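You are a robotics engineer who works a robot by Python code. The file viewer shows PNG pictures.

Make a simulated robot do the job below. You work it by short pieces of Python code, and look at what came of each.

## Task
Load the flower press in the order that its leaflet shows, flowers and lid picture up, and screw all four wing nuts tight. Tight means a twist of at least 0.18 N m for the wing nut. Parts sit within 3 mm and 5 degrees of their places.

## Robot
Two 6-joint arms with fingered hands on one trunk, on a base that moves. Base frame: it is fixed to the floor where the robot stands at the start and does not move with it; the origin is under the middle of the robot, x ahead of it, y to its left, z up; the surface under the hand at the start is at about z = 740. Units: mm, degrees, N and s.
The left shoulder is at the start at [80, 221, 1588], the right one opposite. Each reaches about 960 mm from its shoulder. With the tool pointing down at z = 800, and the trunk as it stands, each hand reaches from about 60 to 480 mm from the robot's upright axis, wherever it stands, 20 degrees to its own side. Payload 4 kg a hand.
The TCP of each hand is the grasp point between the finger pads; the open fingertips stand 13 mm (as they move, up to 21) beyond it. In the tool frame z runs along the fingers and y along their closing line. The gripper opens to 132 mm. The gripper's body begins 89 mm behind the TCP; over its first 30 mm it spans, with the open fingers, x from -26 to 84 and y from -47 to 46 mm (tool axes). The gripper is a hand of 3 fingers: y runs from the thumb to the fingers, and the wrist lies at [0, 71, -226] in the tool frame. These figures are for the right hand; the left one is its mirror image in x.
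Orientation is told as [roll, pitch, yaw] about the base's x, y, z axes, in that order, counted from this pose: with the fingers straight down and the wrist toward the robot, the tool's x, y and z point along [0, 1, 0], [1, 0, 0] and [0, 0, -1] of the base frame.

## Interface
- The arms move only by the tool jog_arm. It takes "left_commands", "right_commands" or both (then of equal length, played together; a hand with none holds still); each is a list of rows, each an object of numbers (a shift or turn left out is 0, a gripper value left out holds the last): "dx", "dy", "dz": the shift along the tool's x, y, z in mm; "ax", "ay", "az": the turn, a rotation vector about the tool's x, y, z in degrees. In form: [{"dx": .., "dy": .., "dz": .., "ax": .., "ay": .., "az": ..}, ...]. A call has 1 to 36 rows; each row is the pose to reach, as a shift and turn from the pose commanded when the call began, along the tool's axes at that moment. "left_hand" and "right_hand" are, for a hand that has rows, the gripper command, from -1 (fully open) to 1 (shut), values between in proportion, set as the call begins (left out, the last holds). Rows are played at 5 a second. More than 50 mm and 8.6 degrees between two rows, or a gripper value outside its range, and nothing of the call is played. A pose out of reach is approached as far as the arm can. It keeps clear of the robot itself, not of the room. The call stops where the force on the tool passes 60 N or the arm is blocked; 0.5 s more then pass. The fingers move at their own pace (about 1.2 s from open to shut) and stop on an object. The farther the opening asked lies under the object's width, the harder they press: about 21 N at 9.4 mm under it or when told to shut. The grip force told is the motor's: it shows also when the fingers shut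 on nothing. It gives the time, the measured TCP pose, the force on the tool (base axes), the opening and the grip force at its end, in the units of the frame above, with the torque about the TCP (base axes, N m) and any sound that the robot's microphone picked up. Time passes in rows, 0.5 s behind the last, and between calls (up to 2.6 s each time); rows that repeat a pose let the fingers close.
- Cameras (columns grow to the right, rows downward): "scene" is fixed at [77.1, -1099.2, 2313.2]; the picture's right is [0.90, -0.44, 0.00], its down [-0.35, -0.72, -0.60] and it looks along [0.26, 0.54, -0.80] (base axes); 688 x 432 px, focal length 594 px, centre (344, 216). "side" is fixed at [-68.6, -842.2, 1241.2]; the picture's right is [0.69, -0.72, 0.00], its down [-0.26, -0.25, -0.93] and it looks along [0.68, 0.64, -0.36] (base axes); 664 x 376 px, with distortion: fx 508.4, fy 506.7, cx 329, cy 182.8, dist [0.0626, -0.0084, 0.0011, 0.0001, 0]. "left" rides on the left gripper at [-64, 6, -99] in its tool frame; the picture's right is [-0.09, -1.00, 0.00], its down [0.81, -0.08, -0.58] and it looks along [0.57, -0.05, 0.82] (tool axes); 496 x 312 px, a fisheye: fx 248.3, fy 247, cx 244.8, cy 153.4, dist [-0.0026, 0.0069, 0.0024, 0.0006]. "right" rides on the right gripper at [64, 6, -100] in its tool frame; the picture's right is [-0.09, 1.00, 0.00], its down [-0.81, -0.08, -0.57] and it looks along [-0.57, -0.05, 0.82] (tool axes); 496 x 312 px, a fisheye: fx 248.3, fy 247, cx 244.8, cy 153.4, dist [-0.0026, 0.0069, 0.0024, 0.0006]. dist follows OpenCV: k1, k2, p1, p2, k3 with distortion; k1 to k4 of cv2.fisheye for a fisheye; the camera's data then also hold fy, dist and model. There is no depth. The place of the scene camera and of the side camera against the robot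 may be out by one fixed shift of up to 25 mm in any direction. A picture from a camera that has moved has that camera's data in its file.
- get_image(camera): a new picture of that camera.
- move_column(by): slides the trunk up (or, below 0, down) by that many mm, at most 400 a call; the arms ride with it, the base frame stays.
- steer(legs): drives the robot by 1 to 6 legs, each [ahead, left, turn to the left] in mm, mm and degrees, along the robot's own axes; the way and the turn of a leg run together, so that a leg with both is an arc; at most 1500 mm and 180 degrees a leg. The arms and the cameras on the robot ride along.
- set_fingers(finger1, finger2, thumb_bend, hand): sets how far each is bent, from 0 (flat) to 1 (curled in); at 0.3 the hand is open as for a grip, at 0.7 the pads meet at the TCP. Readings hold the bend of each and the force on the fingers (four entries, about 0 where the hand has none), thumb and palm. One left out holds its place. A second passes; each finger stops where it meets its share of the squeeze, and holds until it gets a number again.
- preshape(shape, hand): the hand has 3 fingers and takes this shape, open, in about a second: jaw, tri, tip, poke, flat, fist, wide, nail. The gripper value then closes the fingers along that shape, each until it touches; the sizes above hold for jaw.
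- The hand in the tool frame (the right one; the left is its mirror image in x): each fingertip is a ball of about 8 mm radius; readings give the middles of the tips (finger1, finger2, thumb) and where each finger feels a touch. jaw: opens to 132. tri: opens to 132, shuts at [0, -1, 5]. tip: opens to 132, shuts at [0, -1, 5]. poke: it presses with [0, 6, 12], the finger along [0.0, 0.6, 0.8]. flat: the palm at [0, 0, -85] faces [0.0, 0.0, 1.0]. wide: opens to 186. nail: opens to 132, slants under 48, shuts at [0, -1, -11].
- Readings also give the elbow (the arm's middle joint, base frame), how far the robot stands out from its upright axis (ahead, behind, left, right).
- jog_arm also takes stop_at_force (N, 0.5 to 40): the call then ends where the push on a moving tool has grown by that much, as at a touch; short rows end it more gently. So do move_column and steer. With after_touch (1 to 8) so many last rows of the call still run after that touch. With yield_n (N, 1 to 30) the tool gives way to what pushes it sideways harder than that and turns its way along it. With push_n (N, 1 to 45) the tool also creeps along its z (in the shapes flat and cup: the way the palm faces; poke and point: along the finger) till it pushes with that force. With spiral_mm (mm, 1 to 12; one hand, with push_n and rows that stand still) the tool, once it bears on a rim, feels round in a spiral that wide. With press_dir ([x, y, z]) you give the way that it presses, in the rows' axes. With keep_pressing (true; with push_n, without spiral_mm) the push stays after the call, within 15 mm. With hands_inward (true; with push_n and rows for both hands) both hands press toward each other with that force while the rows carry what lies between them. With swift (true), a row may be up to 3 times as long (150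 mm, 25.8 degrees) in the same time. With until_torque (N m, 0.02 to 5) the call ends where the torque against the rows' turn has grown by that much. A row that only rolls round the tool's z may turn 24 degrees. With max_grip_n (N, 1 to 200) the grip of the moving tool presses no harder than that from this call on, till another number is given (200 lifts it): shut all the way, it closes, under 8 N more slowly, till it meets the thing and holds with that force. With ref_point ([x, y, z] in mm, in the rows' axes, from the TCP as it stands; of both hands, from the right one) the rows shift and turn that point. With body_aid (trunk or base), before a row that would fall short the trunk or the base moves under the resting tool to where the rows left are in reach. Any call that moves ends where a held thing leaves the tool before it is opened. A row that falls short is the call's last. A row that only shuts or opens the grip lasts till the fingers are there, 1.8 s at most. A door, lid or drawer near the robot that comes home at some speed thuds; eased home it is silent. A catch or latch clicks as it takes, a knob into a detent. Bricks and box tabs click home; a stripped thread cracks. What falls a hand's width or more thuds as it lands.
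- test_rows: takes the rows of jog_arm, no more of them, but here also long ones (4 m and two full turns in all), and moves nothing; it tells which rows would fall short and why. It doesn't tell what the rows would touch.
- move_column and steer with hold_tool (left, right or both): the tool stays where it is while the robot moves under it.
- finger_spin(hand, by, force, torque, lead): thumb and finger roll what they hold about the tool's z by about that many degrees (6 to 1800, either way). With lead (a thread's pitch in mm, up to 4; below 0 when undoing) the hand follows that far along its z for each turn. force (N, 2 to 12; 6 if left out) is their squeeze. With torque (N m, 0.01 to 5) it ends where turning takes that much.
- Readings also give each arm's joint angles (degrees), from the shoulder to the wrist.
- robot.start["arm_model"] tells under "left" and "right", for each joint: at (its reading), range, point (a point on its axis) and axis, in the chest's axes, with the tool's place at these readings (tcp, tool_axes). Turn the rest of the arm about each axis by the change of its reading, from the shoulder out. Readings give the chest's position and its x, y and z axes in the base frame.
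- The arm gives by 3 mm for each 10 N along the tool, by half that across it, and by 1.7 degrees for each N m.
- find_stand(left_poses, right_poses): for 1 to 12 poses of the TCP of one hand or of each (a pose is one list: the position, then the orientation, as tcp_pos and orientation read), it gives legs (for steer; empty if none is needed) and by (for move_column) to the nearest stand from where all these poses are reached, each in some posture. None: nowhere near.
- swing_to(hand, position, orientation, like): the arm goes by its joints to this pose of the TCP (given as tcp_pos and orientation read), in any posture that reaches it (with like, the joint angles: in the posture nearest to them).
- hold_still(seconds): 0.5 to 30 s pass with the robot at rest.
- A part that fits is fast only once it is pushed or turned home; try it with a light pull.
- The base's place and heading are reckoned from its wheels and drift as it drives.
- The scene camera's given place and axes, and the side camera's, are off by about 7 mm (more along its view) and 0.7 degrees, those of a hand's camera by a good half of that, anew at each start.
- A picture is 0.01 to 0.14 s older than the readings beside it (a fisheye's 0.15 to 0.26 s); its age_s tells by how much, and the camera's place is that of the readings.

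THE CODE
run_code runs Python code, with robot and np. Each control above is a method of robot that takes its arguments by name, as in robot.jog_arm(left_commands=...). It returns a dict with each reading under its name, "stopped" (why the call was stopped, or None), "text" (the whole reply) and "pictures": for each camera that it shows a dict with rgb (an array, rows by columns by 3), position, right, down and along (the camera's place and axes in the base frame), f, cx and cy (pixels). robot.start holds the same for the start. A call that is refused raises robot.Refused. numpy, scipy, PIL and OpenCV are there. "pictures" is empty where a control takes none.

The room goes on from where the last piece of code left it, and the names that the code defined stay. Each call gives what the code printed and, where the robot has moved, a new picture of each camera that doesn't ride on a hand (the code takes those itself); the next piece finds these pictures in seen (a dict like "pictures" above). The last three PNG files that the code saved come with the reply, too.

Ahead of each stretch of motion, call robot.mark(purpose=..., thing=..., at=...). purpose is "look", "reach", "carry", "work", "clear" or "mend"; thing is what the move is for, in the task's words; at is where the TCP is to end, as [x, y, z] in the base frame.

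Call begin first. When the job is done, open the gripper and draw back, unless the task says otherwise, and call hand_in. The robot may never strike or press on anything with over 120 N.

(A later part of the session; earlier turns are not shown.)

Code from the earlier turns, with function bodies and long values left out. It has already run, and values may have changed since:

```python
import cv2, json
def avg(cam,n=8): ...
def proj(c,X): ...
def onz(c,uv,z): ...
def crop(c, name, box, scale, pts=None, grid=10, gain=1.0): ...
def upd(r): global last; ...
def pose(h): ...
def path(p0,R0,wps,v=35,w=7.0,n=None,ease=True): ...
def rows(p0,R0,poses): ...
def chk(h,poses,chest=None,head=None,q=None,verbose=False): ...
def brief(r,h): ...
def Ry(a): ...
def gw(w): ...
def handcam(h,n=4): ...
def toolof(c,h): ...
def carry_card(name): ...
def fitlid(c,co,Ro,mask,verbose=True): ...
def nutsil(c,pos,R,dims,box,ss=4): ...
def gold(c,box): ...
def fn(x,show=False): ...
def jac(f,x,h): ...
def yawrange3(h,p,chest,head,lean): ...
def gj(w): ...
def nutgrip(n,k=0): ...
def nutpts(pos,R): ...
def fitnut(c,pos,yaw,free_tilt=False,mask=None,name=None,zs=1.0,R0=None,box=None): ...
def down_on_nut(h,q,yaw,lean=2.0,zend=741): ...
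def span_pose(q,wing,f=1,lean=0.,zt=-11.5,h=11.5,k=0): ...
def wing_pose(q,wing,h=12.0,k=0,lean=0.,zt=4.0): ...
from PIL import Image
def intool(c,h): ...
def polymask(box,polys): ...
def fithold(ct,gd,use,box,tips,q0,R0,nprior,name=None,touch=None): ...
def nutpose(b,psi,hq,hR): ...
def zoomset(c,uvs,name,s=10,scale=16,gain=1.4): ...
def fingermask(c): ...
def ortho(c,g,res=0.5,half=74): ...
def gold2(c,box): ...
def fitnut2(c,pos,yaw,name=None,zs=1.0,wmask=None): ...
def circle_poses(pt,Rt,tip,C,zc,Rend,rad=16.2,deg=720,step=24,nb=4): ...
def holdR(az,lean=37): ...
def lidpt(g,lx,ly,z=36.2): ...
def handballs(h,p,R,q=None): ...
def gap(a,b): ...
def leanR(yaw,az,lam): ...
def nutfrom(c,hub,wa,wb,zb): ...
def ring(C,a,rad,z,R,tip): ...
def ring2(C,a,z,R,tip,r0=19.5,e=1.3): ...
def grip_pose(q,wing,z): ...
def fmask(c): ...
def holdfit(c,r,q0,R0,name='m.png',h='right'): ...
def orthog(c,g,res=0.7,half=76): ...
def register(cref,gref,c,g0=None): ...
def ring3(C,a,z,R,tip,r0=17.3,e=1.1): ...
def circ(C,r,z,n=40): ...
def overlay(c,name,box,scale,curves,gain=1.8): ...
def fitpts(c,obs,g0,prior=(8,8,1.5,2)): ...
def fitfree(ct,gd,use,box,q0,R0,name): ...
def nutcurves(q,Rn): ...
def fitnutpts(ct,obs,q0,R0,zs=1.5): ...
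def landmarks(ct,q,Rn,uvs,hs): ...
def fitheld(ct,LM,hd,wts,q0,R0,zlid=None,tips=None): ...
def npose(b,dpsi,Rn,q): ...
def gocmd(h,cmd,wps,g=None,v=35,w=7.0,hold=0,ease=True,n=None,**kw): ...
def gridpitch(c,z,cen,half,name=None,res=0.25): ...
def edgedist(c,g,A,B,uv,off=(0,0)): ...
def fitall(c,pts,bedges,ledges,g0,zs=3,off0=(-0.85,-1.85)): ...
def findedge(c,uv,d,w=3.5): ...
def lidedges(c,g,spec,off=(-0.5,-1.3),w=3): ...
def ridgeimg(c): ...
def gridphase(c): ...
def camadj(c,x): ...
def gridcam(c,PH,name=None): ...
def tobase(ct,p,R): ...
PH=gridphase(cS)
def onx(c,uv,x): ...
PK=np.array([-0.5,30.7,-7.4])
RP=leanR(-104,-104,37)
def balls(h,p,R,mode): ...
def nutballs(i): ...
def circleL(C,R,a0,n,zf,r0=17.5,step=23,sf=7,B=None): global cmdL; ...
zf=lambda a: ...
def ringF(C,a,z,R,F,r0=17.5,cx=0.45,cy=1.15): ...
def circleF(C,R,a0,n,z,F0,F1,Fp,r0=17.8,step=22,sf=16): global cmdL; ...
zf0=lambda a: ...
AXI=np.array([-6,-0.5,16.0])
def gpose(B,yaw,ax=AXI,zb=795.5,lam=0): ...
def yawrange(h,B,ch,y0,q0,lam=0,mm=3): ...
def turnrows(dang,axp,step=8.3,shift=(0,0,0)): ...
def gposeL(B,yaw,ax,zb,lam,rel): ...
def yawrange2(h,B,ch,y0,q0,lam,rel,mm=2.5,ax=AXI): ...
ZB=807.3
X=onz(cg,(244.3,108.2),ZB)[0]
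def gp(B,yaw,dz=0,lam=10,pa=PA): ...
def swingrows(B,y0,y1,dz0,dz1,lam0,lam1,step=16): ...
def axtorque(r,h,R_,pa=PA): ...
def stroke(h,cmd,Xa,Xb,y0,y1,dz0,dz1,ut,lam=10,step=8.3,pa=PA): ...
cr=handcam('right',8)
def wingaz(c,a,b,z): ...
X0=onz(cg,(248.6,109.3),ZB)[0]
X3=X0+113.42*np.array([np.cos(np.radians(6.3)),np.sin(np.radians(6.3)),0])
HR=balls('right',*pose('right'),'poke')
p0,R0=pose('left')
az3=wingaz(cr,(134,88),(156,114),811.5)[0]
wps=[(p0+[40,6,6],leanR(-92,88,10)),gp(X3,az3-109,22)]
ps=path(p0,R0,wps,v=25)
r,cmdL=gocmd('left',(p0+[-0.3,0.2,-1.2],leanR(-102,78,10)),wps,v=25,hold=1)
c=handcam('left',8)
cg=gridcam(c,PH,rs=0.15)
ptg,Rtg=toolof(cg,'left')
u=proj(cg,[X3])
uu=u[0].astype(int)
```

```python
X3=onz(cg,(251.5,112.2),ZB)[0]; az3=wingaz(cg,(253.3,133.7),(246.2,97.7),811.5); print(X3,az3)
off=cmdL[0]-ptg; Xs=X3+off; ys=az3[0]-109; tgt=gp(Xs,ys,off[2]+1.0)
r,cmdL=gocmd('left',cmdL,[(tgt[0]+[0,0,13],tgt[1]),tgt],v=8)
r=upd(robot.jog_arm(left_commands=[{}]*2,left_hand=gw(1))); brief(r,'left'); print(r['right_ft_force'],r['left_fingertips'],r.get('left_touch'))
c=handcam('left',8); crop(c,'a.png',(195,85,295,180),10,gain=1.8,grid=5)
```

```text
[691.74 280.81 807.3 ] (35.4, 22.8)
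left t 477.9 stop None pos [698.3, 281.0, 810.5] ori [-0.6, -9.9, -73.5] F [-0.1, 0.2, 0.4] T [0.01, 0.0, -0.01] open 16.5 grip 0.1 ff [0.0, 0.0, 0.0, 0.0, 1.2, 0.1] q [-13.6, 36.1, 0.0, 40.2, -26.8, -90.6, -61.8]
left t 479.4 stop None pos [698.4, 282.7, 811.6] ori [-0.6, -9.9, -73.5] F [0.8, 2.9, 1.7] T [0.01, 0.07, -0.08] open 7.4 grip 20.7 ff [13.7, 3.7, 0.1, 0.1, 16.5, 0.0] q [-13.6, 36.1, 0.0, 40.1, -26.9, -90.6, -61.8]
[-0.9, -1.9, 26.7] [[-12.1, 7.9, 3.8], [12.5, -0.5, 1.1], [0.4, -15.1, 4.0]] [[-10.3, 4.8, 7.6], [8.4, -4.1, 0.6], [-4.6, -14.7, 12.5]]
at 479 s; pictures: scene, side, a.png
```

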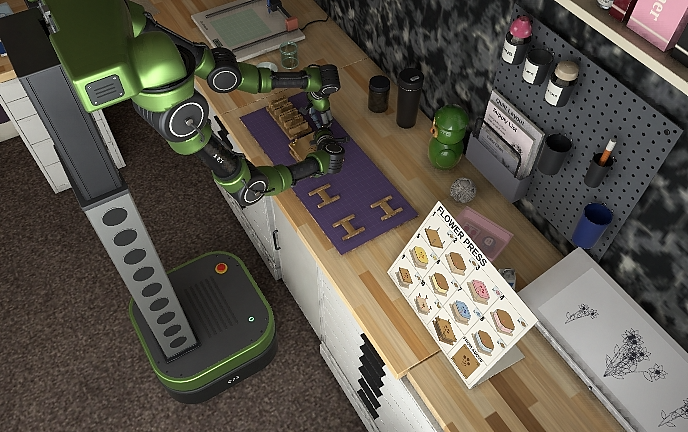

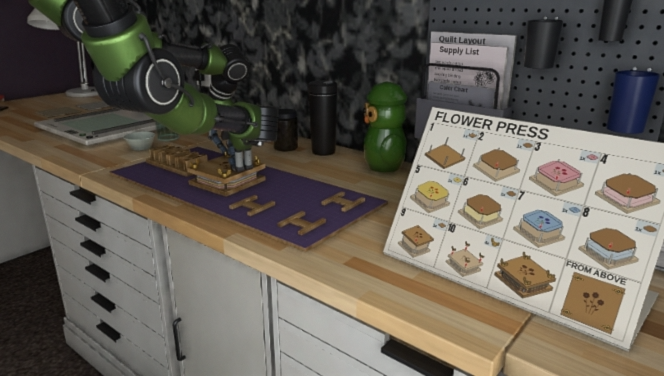

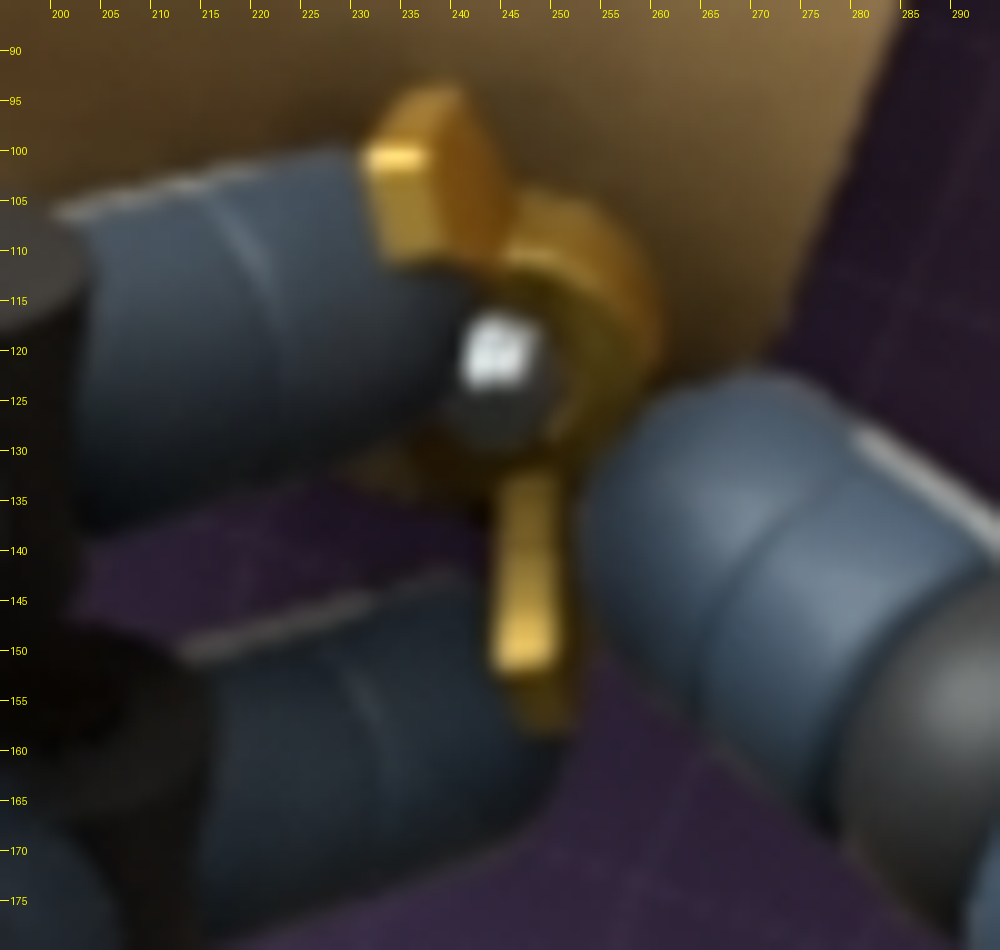

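```python
robot.mark(purpose='mend',thing='grip on the far left wing nut',at=[698,282,814])
p0,R0=cmdL
r=upd(robot.jog_arm(left_commands=rows(p0,R0,[(p0+[0,0,d],R0) for d in (0.2,1.2,2.2)]),left_hand=gw(14))); cmdL=(p0+[0,0,2.2],R0)
r=upd(robot.jog_arm(left_commands=[{}]*2,left_hand=gw(1))); brief(r,'left'); print(r['right_ft_force'],r['left_fingertips'],r.get('left_touch'))
c=handcam('left',8); crop(c,'a.png',(195,85,295,180),10,gain=1.8,grid=5)
```

```text
left t 482.6 stop None pos [697.6, 282.6, 813.0] ori [-0.7, -10.0, -73.4] F [1.1, 1.0, 0.7] T [-0.08, 0.06, 0.03] open 6.2 grip 20.3 ff [10.5, 3.9, 0.1, 0.1, 12.3, 0.1] q [-13.5, 36.0, 0.0, 40.7, -26.6, -91.0, -62.0]
[-0.6, -2.1, 26.6] [[-11.8, 6.4, 4.0], [11.5, 1.8, 3.0], [-1.3, -12.0, 1.8]] [[-8.4, 3.5, 11.7], [8.5, -4.3, 2.1], [0.6, -6.5, 4.1]]
at 483 s; pictures: scene, side, a.png
```

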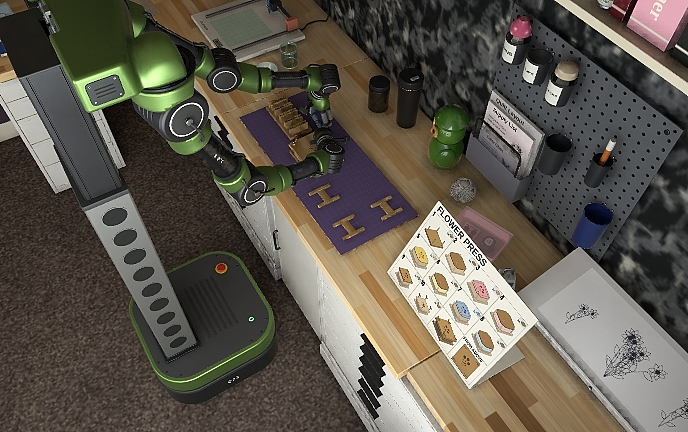

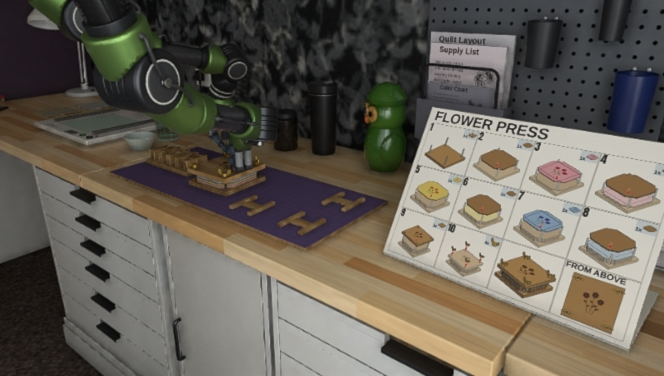

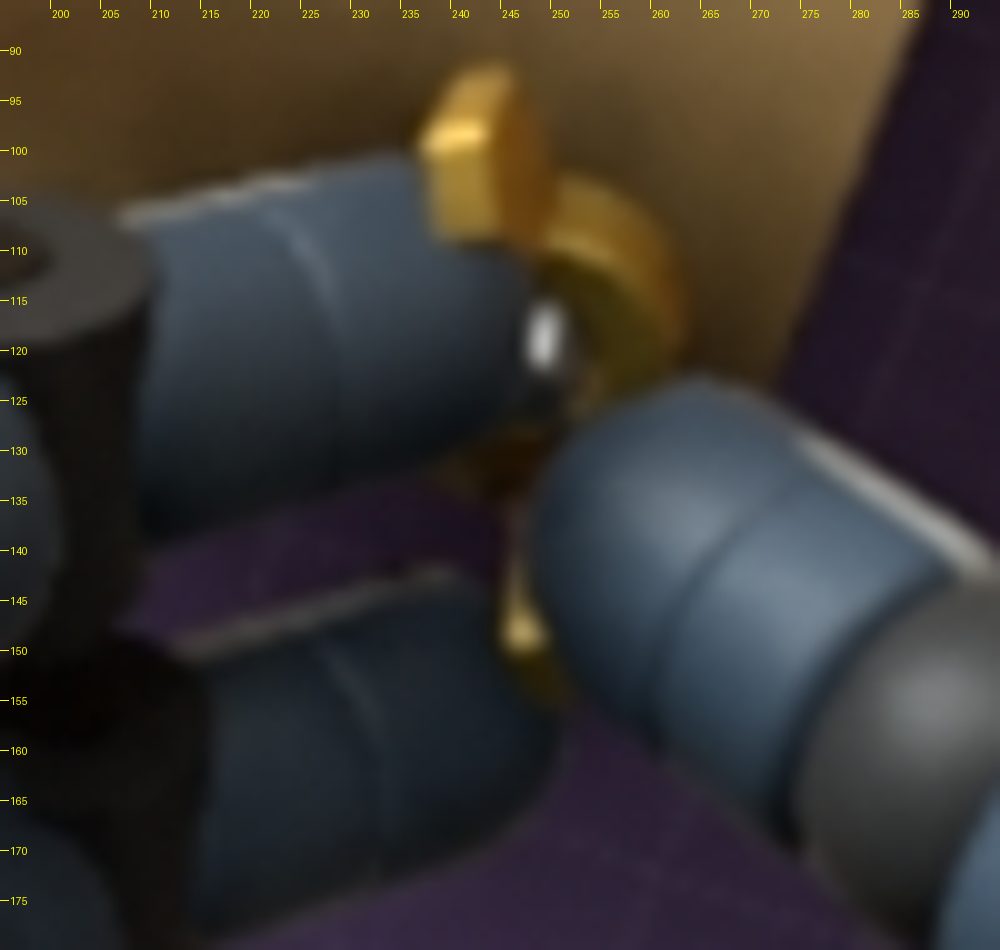

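```python
robot.mark(purpose='work',thing='tighten the far left wing nut',at=[692,275,812])
Xs3=Xs+[0,0.9,0]
r,cmdL=stroke('left',cmdL,Xs3,Xs3+[-0.7,-0.3,0],ys,-176,off[2]+2.2,off[2]+1.8,0.24)
print(r.get('left_touch'))
c=handcam('left',8); crop(c,'a.png',(195,85,295,180),10,gain=1.8,grid=5)
```

```text
left t 486.1 stop None pos [692.1, 273.7, 814.2] ori [-0.5, -10.7, -175.7] F [-4.4, -1.8, 6.0] T [0.16, 0.21, 0.09] open 5.8 grip 20.6 ff [18.5, 7.1, 0.0, 0.0, 13.7, 0.0] q [-12.5, 25.1, 0.0, 58.9, -7.5, -55.6, -165.6]
  axis torque 0.061 holder [0.5, 0.7, 25.3] [-0.7, 0.18, 0.03] [[-11.8, 6.4, 4.0], [11.7, 1.1, 2.6], [-0.6, -11.1, 2.7]] None
[[-8.7, 5.3, 11.1], [8.1, -3.2, 1.9], [1.9, -4.5, 3.2]]
at 486 s; pictures: scene, side, a.png
```

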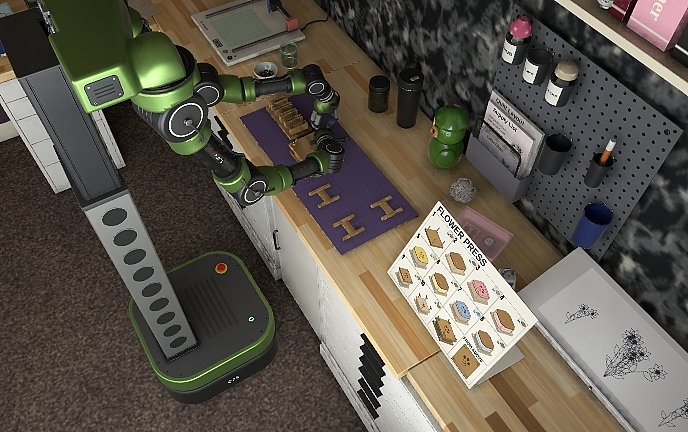

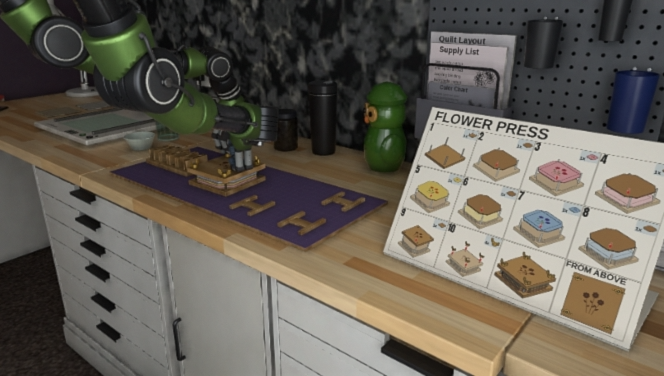

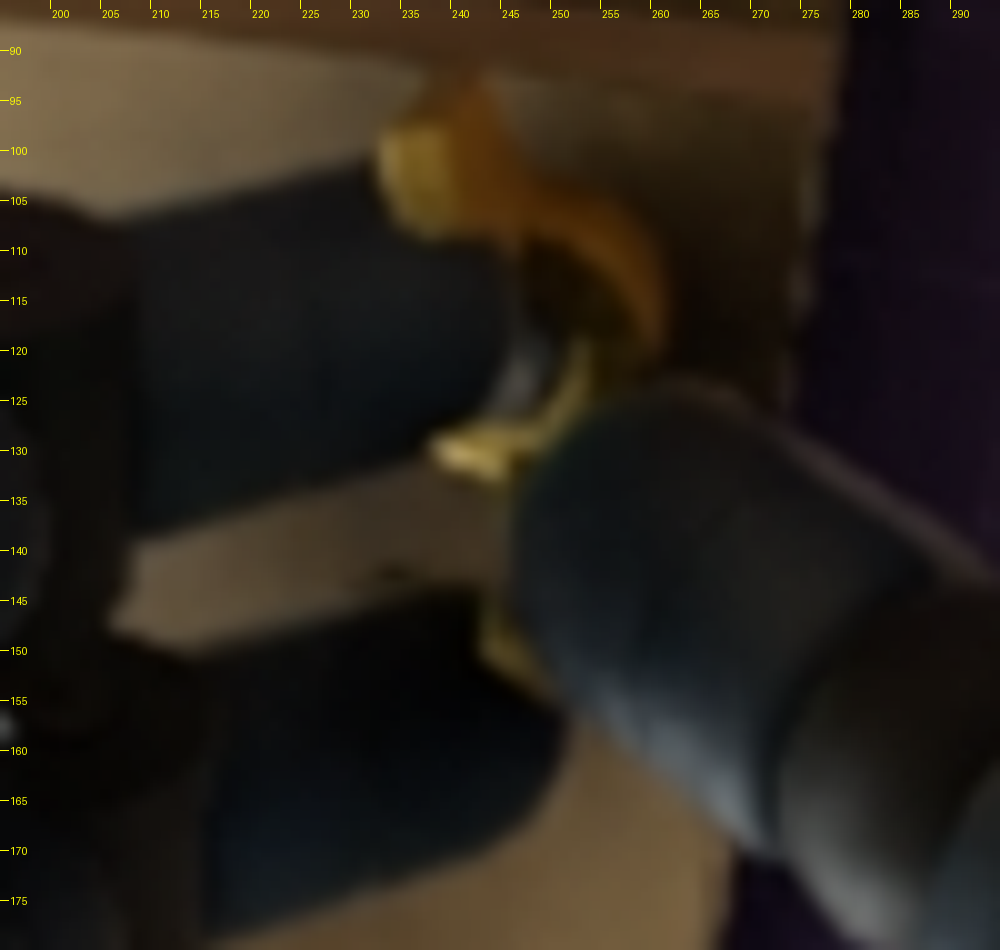

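```python
robot.mark(purpose='reach',thing='far left wing nut, new grip for the next stroke',at=[690,286,814])
p0,R0=cmdL
ps=[(p0+[-0.3,-0.2,d],R0) for d in (0.8,3,9,16,21)]
r=upd(robot.jog_arm(left_commands=rows(p0,R0,ps),left_hand=gw(15))); brief(r,'left'); cmdL=ps[-1]
c=handcam('left',8); cg=gridcam(c,PH,rs=0.15); ptg,Rtg=toolof(cg,'left'); print(ptg,cmdL[0])
u=proj(cg,[X3]); uu=u[0].astype(int); crop(c,'a.png',(uu[0]-45,uu[1]-40,uu[0]+45,uu[1]+40),10,gain=1.8,grid=5,pts=u)
HR=balls('right',*pose('right'),'poke')
print([(y,round(gap(balls('left',*gp(X3,y,22),16),HR)),round(gap(balls('left',*gp(X3,y,2),16),HR))) for y in range(-60,21,10)])
ps=swingrows(X3,-176,2,22,22,10,10,step=16)+[gp(X3,2,2)]
print(robot.test_rows(left_commands=rows(*cmdL,ps))['text'][:700])
cr=handcam('right',4); Image.fromarray(cv2.resize(np.clip(np.asarray(cr['rgb'],float)*1.5,0,255).astype(np.uint8),None,fx=2.5,fy=2.5,interpolation=cv2.INTER_CUBIC)).save('b.png')
```

```text
left t 489.2 stop None pos [692.0, 273.5, 832.7] ori [0.1, -10.5, -176.3] F [0.4, -1.6, 0.7] T [-0.01, -0.02, -0.01] open 14.3 grip 0.0 ff [0.0, 0.0, 0.0, 0.0, 0.0, 0.0] q [-12.3, 24.0, 0.0, 63.9, -6.3, -59.0, -166.9]
  gridcam [ 2.35 -1.27  1.09  0.07  0.01 -0.12] 501 mad 0.15
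[694.42 272.96 833.19] [693.69 275.17 833.35]
[(-60, 37, 32), (-50, 31, 25), (-40, 27, 21), (-30, 26, 20), (-20, 24, 18), (-10, 20, 16), (0, 13, 8), (10, 9, 4), (20, 9, 4)]
every row is in reach
left fingertips at the last pose, as now bent (base frame): [[707.0, 274.0, 809.0], [705.0, 298.0, 810.0], [674.0, 285.0, 806.0]]
at 489 s; pictures: scene, side, a.png, b.png
```

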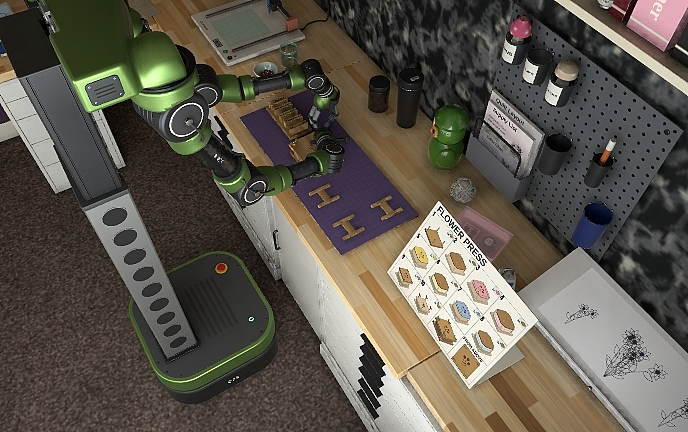

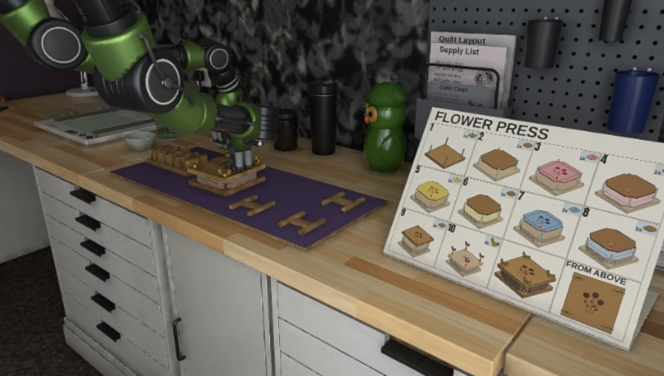

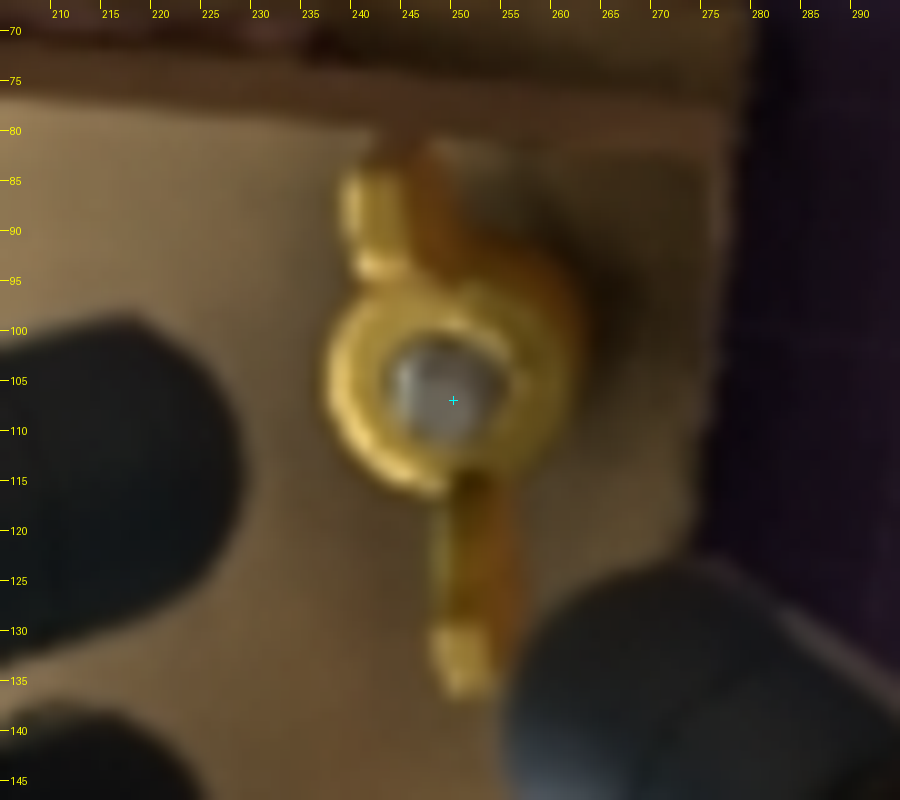

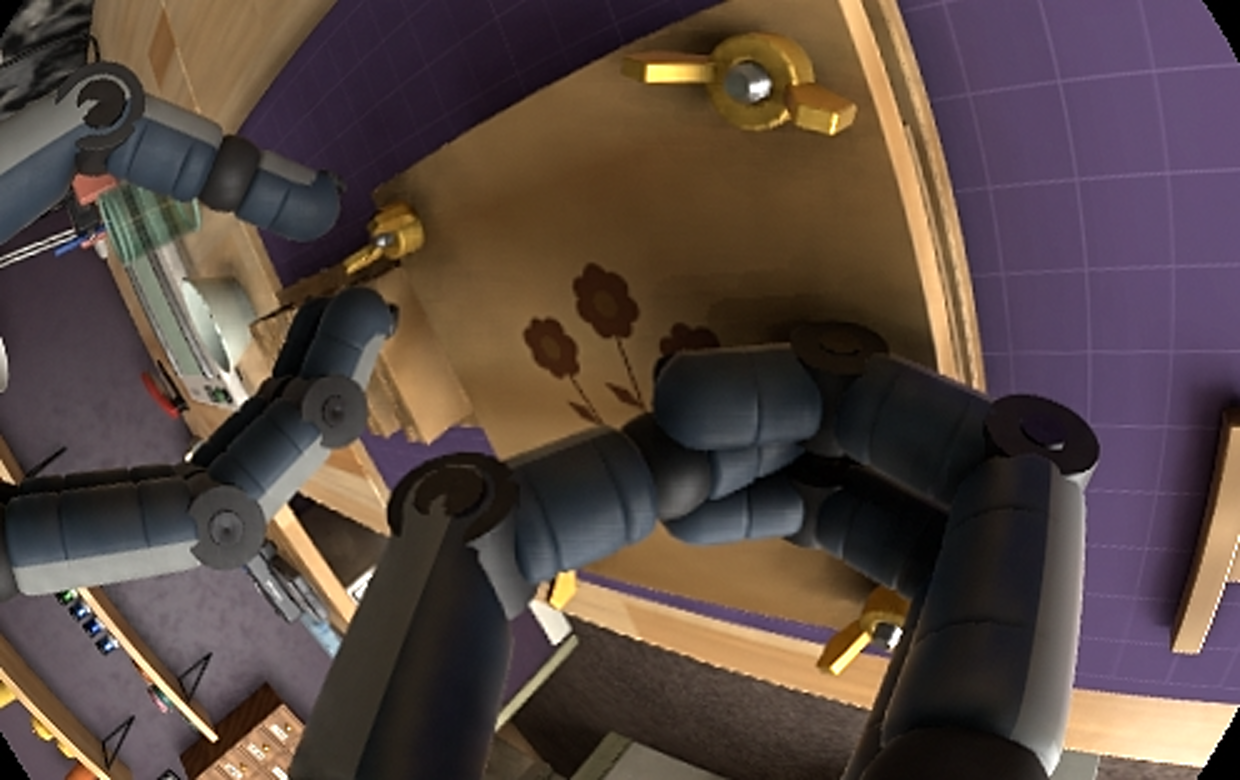

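```python
X3=onz(cg,(249.2,107.2),ZB)[0]; az3=wingaz(cg,(250.8,129.9),(243,93.7),811.2); print(X3,az3)
ys=az3[0]-113; offE=cmdL[0]-ptg; print(offE)
Xc=X3+np.array([1.2,0.3,0])
ps=swingrows(Xc,-176,ys,22.3,22.3,10,10,step=15); chk('left',ps)
r=upd(robot.jog_arm(left_commands=rows(*cmdL,ps+ps[-1:]),left_hand=gw(13),swift=True)); brief(r,'left'); print(r['right_ft_force'],r['left_fingertips']); cmdL=ps[-1]
c=handcam('left',8); cg=gridcam(c,PH,rs=0.15); ptg,Rtg=toolof(cg,'left'); print(ptg,cmdL[0],toolof(c,'left')[0])
u=proj(cg,[X3]); uu=u[0].astype(int); crop(c,'a.png',(uu[0]-45,uu[1]-40,uu[0]+45,uu[1]+40),10,gain=1.8,grid=5,pts=u)
cs=avg('side',8); crop(cs,'b.png',(170,60,290,190),7,gain=2.2,grid=10)
cr=handcam('right',4); Image.fromarray(cv2.resize(np.clip(np.asarray(cr['rgb'],float)*1.5,0,255).astype(np.uint8),None,fx=2,fy=2,interpolation=cv2.INTER_CUBIC)).save('c.png')
```

```text
[691.1  280.59 807.3 ] (110.9, 22.9)
[-0.73  2.21  0.16]
left 14 rows; margin 6.1 err 0.0 max step 16.4 end [ -10.   37.   41.    2. -109.    3.]
left t 492.9 stop None pos [691.5, 285.9, 833.7] ori [0.2, -9.7, -2.3] F [0.7, -0.6, 0.0] T [0.02, -0.01, 0.0] open 13.9 grip 0.0 ff [0.0, 0.0, 0.0, 0.0, 0.0, 0.1] q [-10.4, 36.8, 0.0, 42.8, 1.6, -109.8, 3.3]
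[-0.2, -0.8, 25.4] [[-11.8, 15.6, 5.5], [11.5, 13.8, 4.8], [-0.1, -15.9, 3.6]]
  gridcam [-0.65  0.46  0.13 -0.14  0.01 -0.14] 451 mad 0.14
[689.98 285.95 832.91] [691.59 286.92 833.19] [690.49 285.78 832.94]
at 493 s; pictures: scene, side, a.png, b.png, c.png
```

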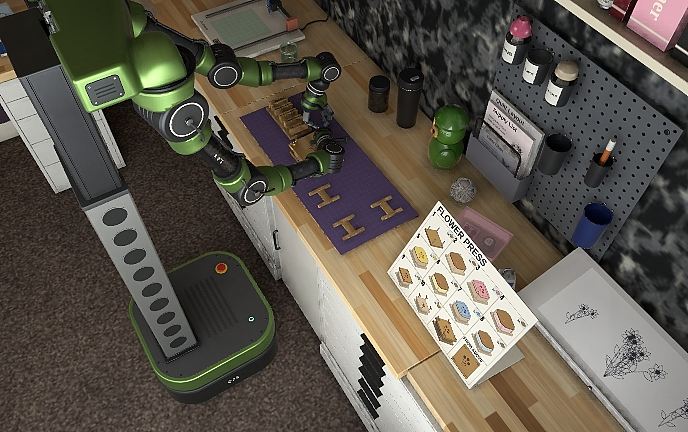

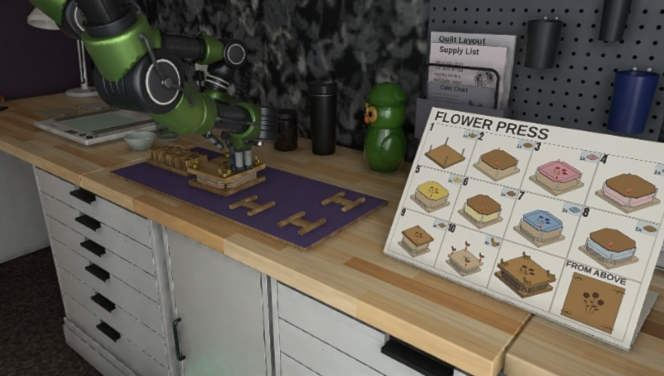

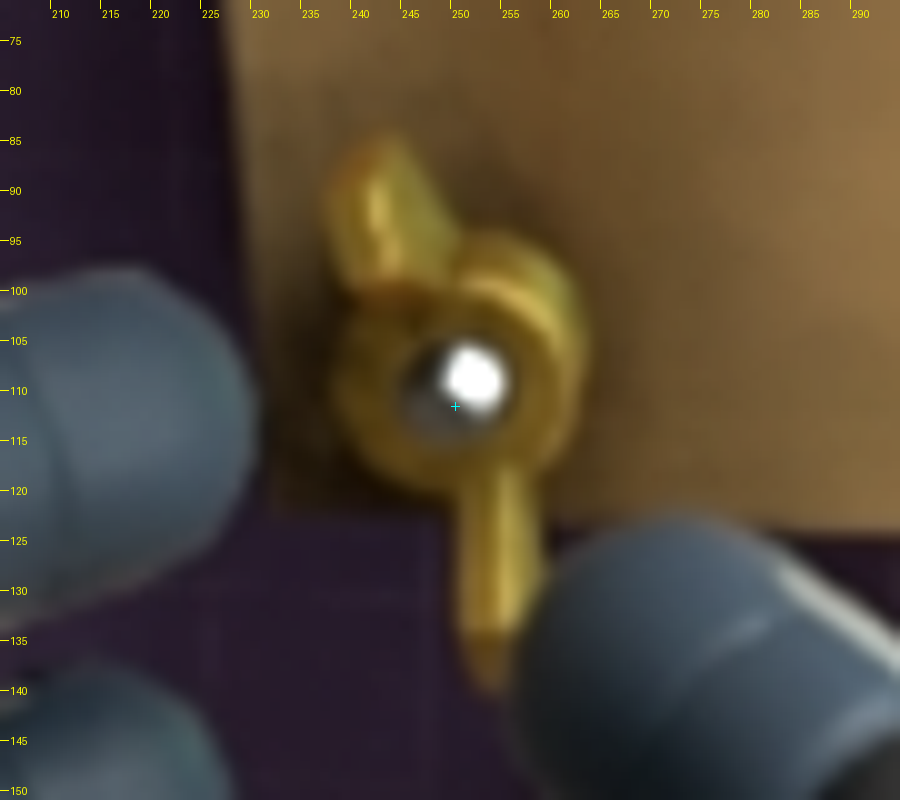

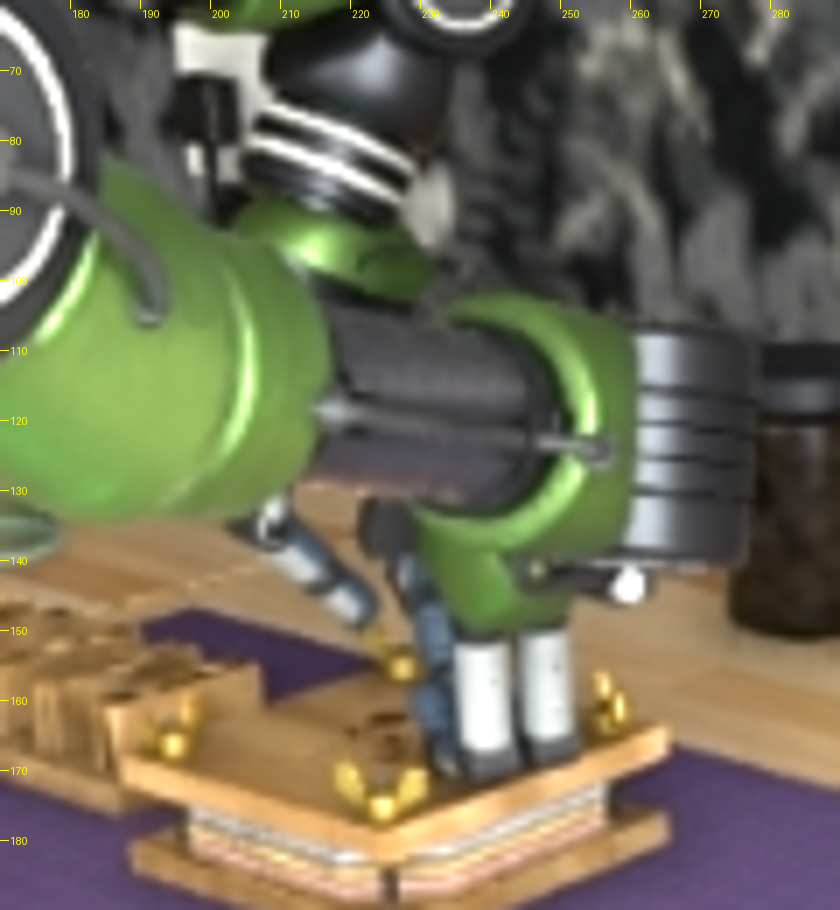

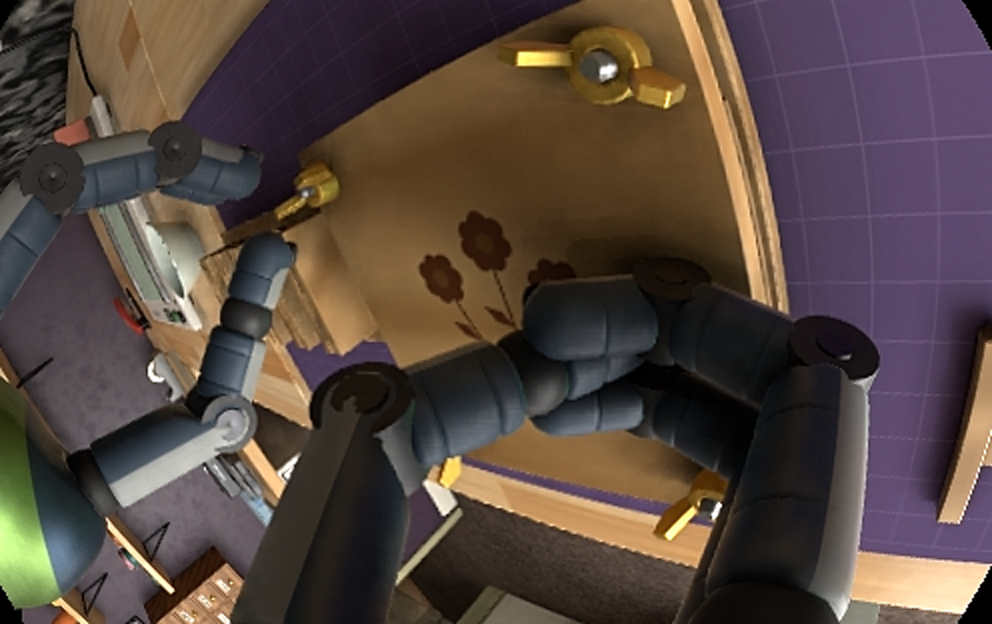

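```python
X3=onz(cg,(249.0,112.3),ZB)[0]; off=cmdL[0]-ptg; print(X3,off)
Xs=X3+off; tgt=gp(Xs,ys,off[2]+1.2)
r,cmdL=gocmd('left',cmdL,[(tgt[0]+[0,0,13],tgt[1]),tgt],v=7); print(r['right_ft_force'])
r=upd(robot.jog_arm(left_commands=[{}]*2,left_hand=gw(1))); brief(r,'left'); print(r['right_ft_force'],r['left_fingertips'],r.get('left_touch'))
c=handcam('left',8); crop(c,'a.png',(195,85,295,180),10,gain=1.8,grid=5)
```

```text
[691.96 281.14 807.3 ] [1.61 0.98 0.28]
left t 494.8 stop None pos [692.3, 286.3, 813.3] ori [0.1, -9.7, -2.5] F [-2.3, 0.1, 3.4] T [0.01, 0.06, 0.02] open 13.9 grip 0.1 ff [0.1, 0.1, 0.0, 0.1, 3.3, 0.0] q [-10.2, 39.6, 0.0, 34.0, 1.5, -104.0, 2.9]
[-0.3, -0.9, 26.1]
left t 496.7 stop None pos [692.3, 286.5, 812.8] ori [-0.1, -9.7, -2.4] F [0.0, 0.7, 1.8] T [-0.06, -0.04, 0.06] open 6.1 grip 21.1 ff [12.8, 5.6, 0.1, 0.1, 17.1, 0.0] q [-10.2, 39.5, 0.0, 34.1, 1.6, -103.9, 2.9]
[-0.7, -0.7, 26.4] [[-12.1, 7.6, 5.0], [11.9, 1.2, 2.6], [-0.2, -11.3, 1.8]] [[-11.6, 3.0, 7.4], [9.2, -5.6, 1.3], [0.4, -6.6, 4.7]]
at 497 s; pictures: scene, side, a.png
```

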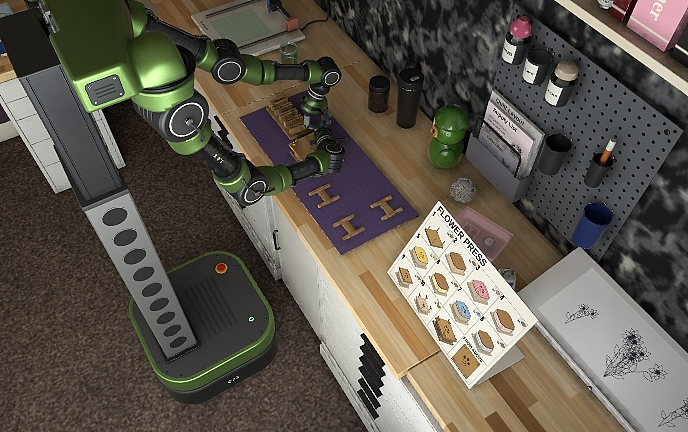

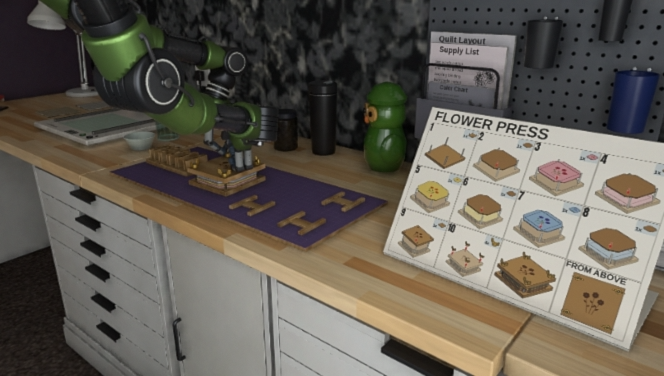

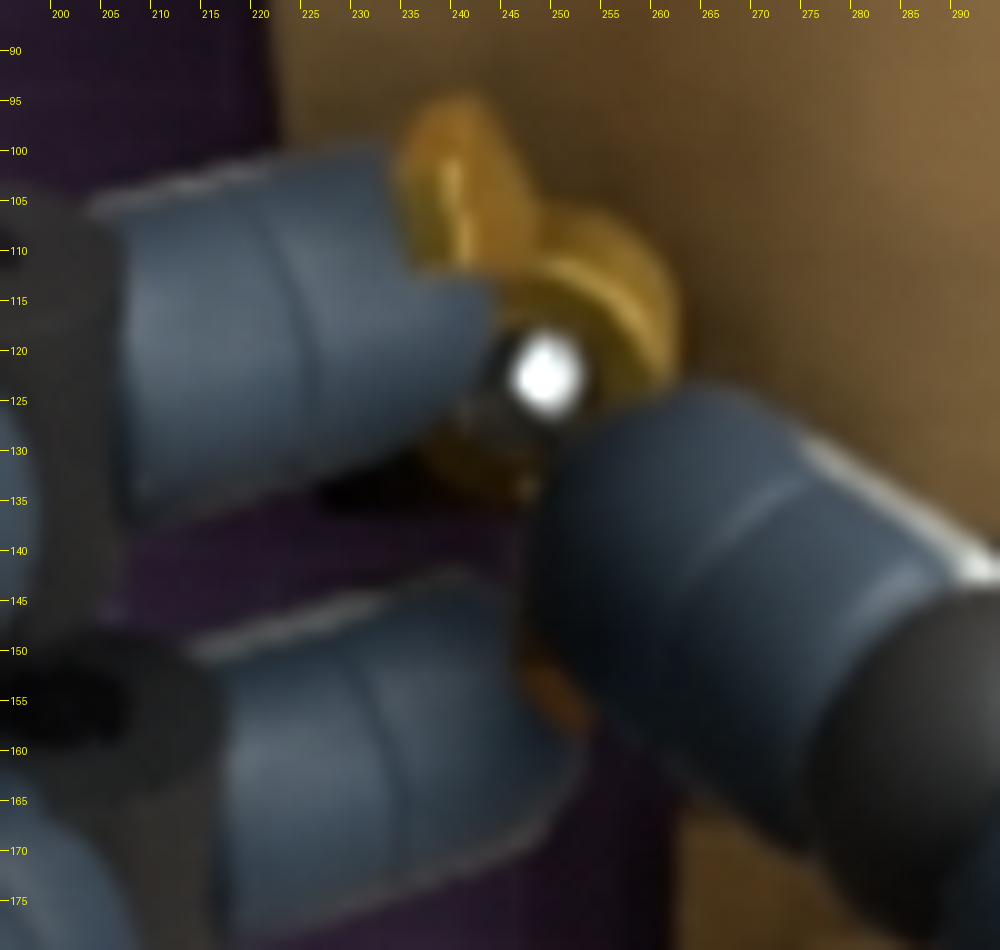

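```python
robot.mark(purpose='work',thing='tighten the far left wing nut',at=[692,275,812])
r,cmdL=stroke('left',cmdL,Xs,X3+np.array([-1.0,0.6,0]),ys,-175,off[2]+1.6,off[2]+1.4,0.21)
print(r.get('left_touch'))
if r['stopped']:
    r=upd(robot.hold_still(seconds=0.5)); print(r['left_wrist_torque'],round(axtorque(r,'left',pose('left')[1]),3),r['left_mean force'],r['left_orientation'])
c=handcam('left',8); crop(c,'a.png',(195,85,295,180),10,gain=1.8,grid=5)
```

```text
left t 498.8 stop stopped in row 8 (left hand): the torque grew by the amount asked; the commanded pose is now the measured one pos [695.3, 285.2, 812.1] ori [-0.6, -9.9, -46.8] F [-0.8, 0.4, 1.2] T [0.05, 0.04, 0.29] open 6.0 grip 21.1 ff [14.2, 4.9, 0.0, 0.0, 20.1, 0.0] q [-12.4, 38.4, 0.0, 36.3, -18.3, -98.6, -38.3]
  axis torque 0.295 holder [-0.4, -0.1, 26.2] [-0.71, 0.19, -0.02] [[-11.9, 10.3, 6.0], [12.6, -1.4, 0.6], [1.0, -11.8, 1.4]] None
[[-14.3, 6.4, 5.1], [9.0, -5.9, 0.1], [3.4, -7.6, 2.6]]
[0.0, 0.02, 0.31] 0.317 [0.05, -0.03, 0.05] [-0.5, -9.9, -46.2]
at 499 s; pictures: scene, side, a.png
```

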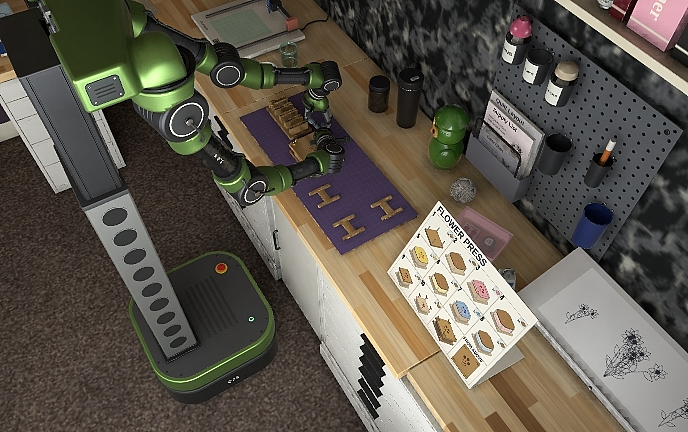

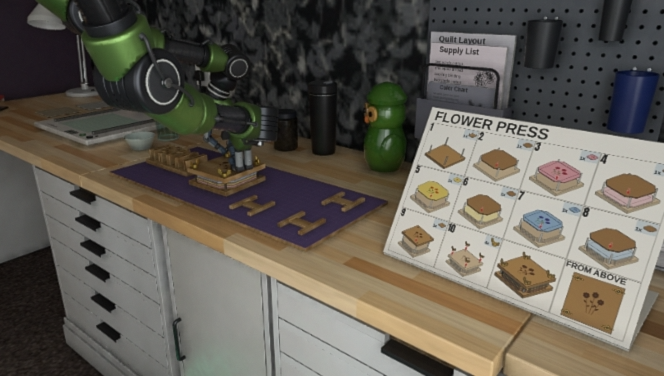

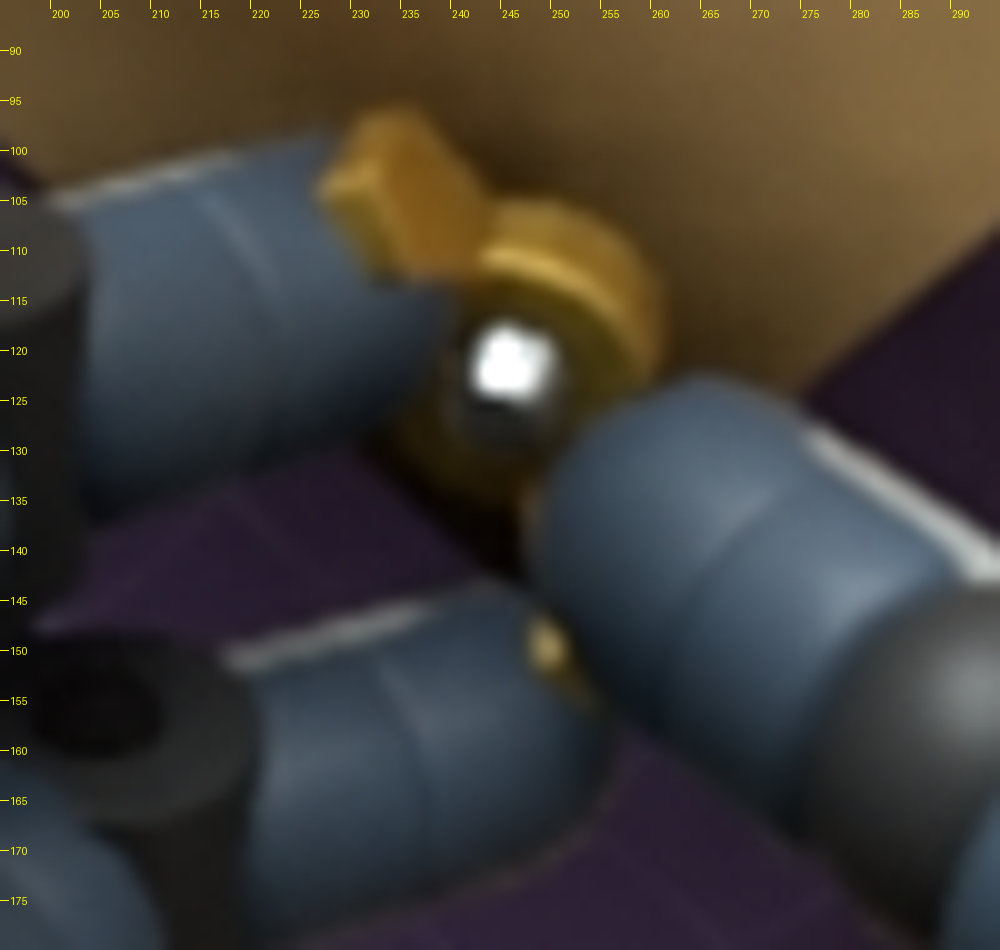

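```python
from PIL import Image
ims={k:robot.get_image(camera=k) for k in ['scene','side','left','right']}
def pic(r,k): 
    return r['pictures'][k] if 'pictures' in r else r
A=[pic(ims[k],k)['rgb'] for k in ['scene','side','left','right']]
Image.fromarray(A[1]).resize((1328,752),Image.LANCZOS).save('/tmp/side.png')
W=np.hstack([A[2],A[3]]); Image.fromarray(W).resize((W.shape[1]*3//2,W.shape[0]*3//2),Image.LANCZOS).save('/tmp/hands.png')
print(cmdL, PK, RP, AXI)
```

```text
(array([692.41, 275.85, 812.57]), array([[ 0.09, -0.98, -0.17],
       [-1.  , -0.09, -0.02],
       [-0.  ,  0.17, -0.98]])) [-0.5 30.7 -7.4] [[ 0.97 -0.19  0.15]
 [-0.24 -0.77  0.58]
 [ 0.   -0.6  -0.8 ]] [-6.  -0.5 16. ]
at 499 s; pictures: side.png, hands.png
```

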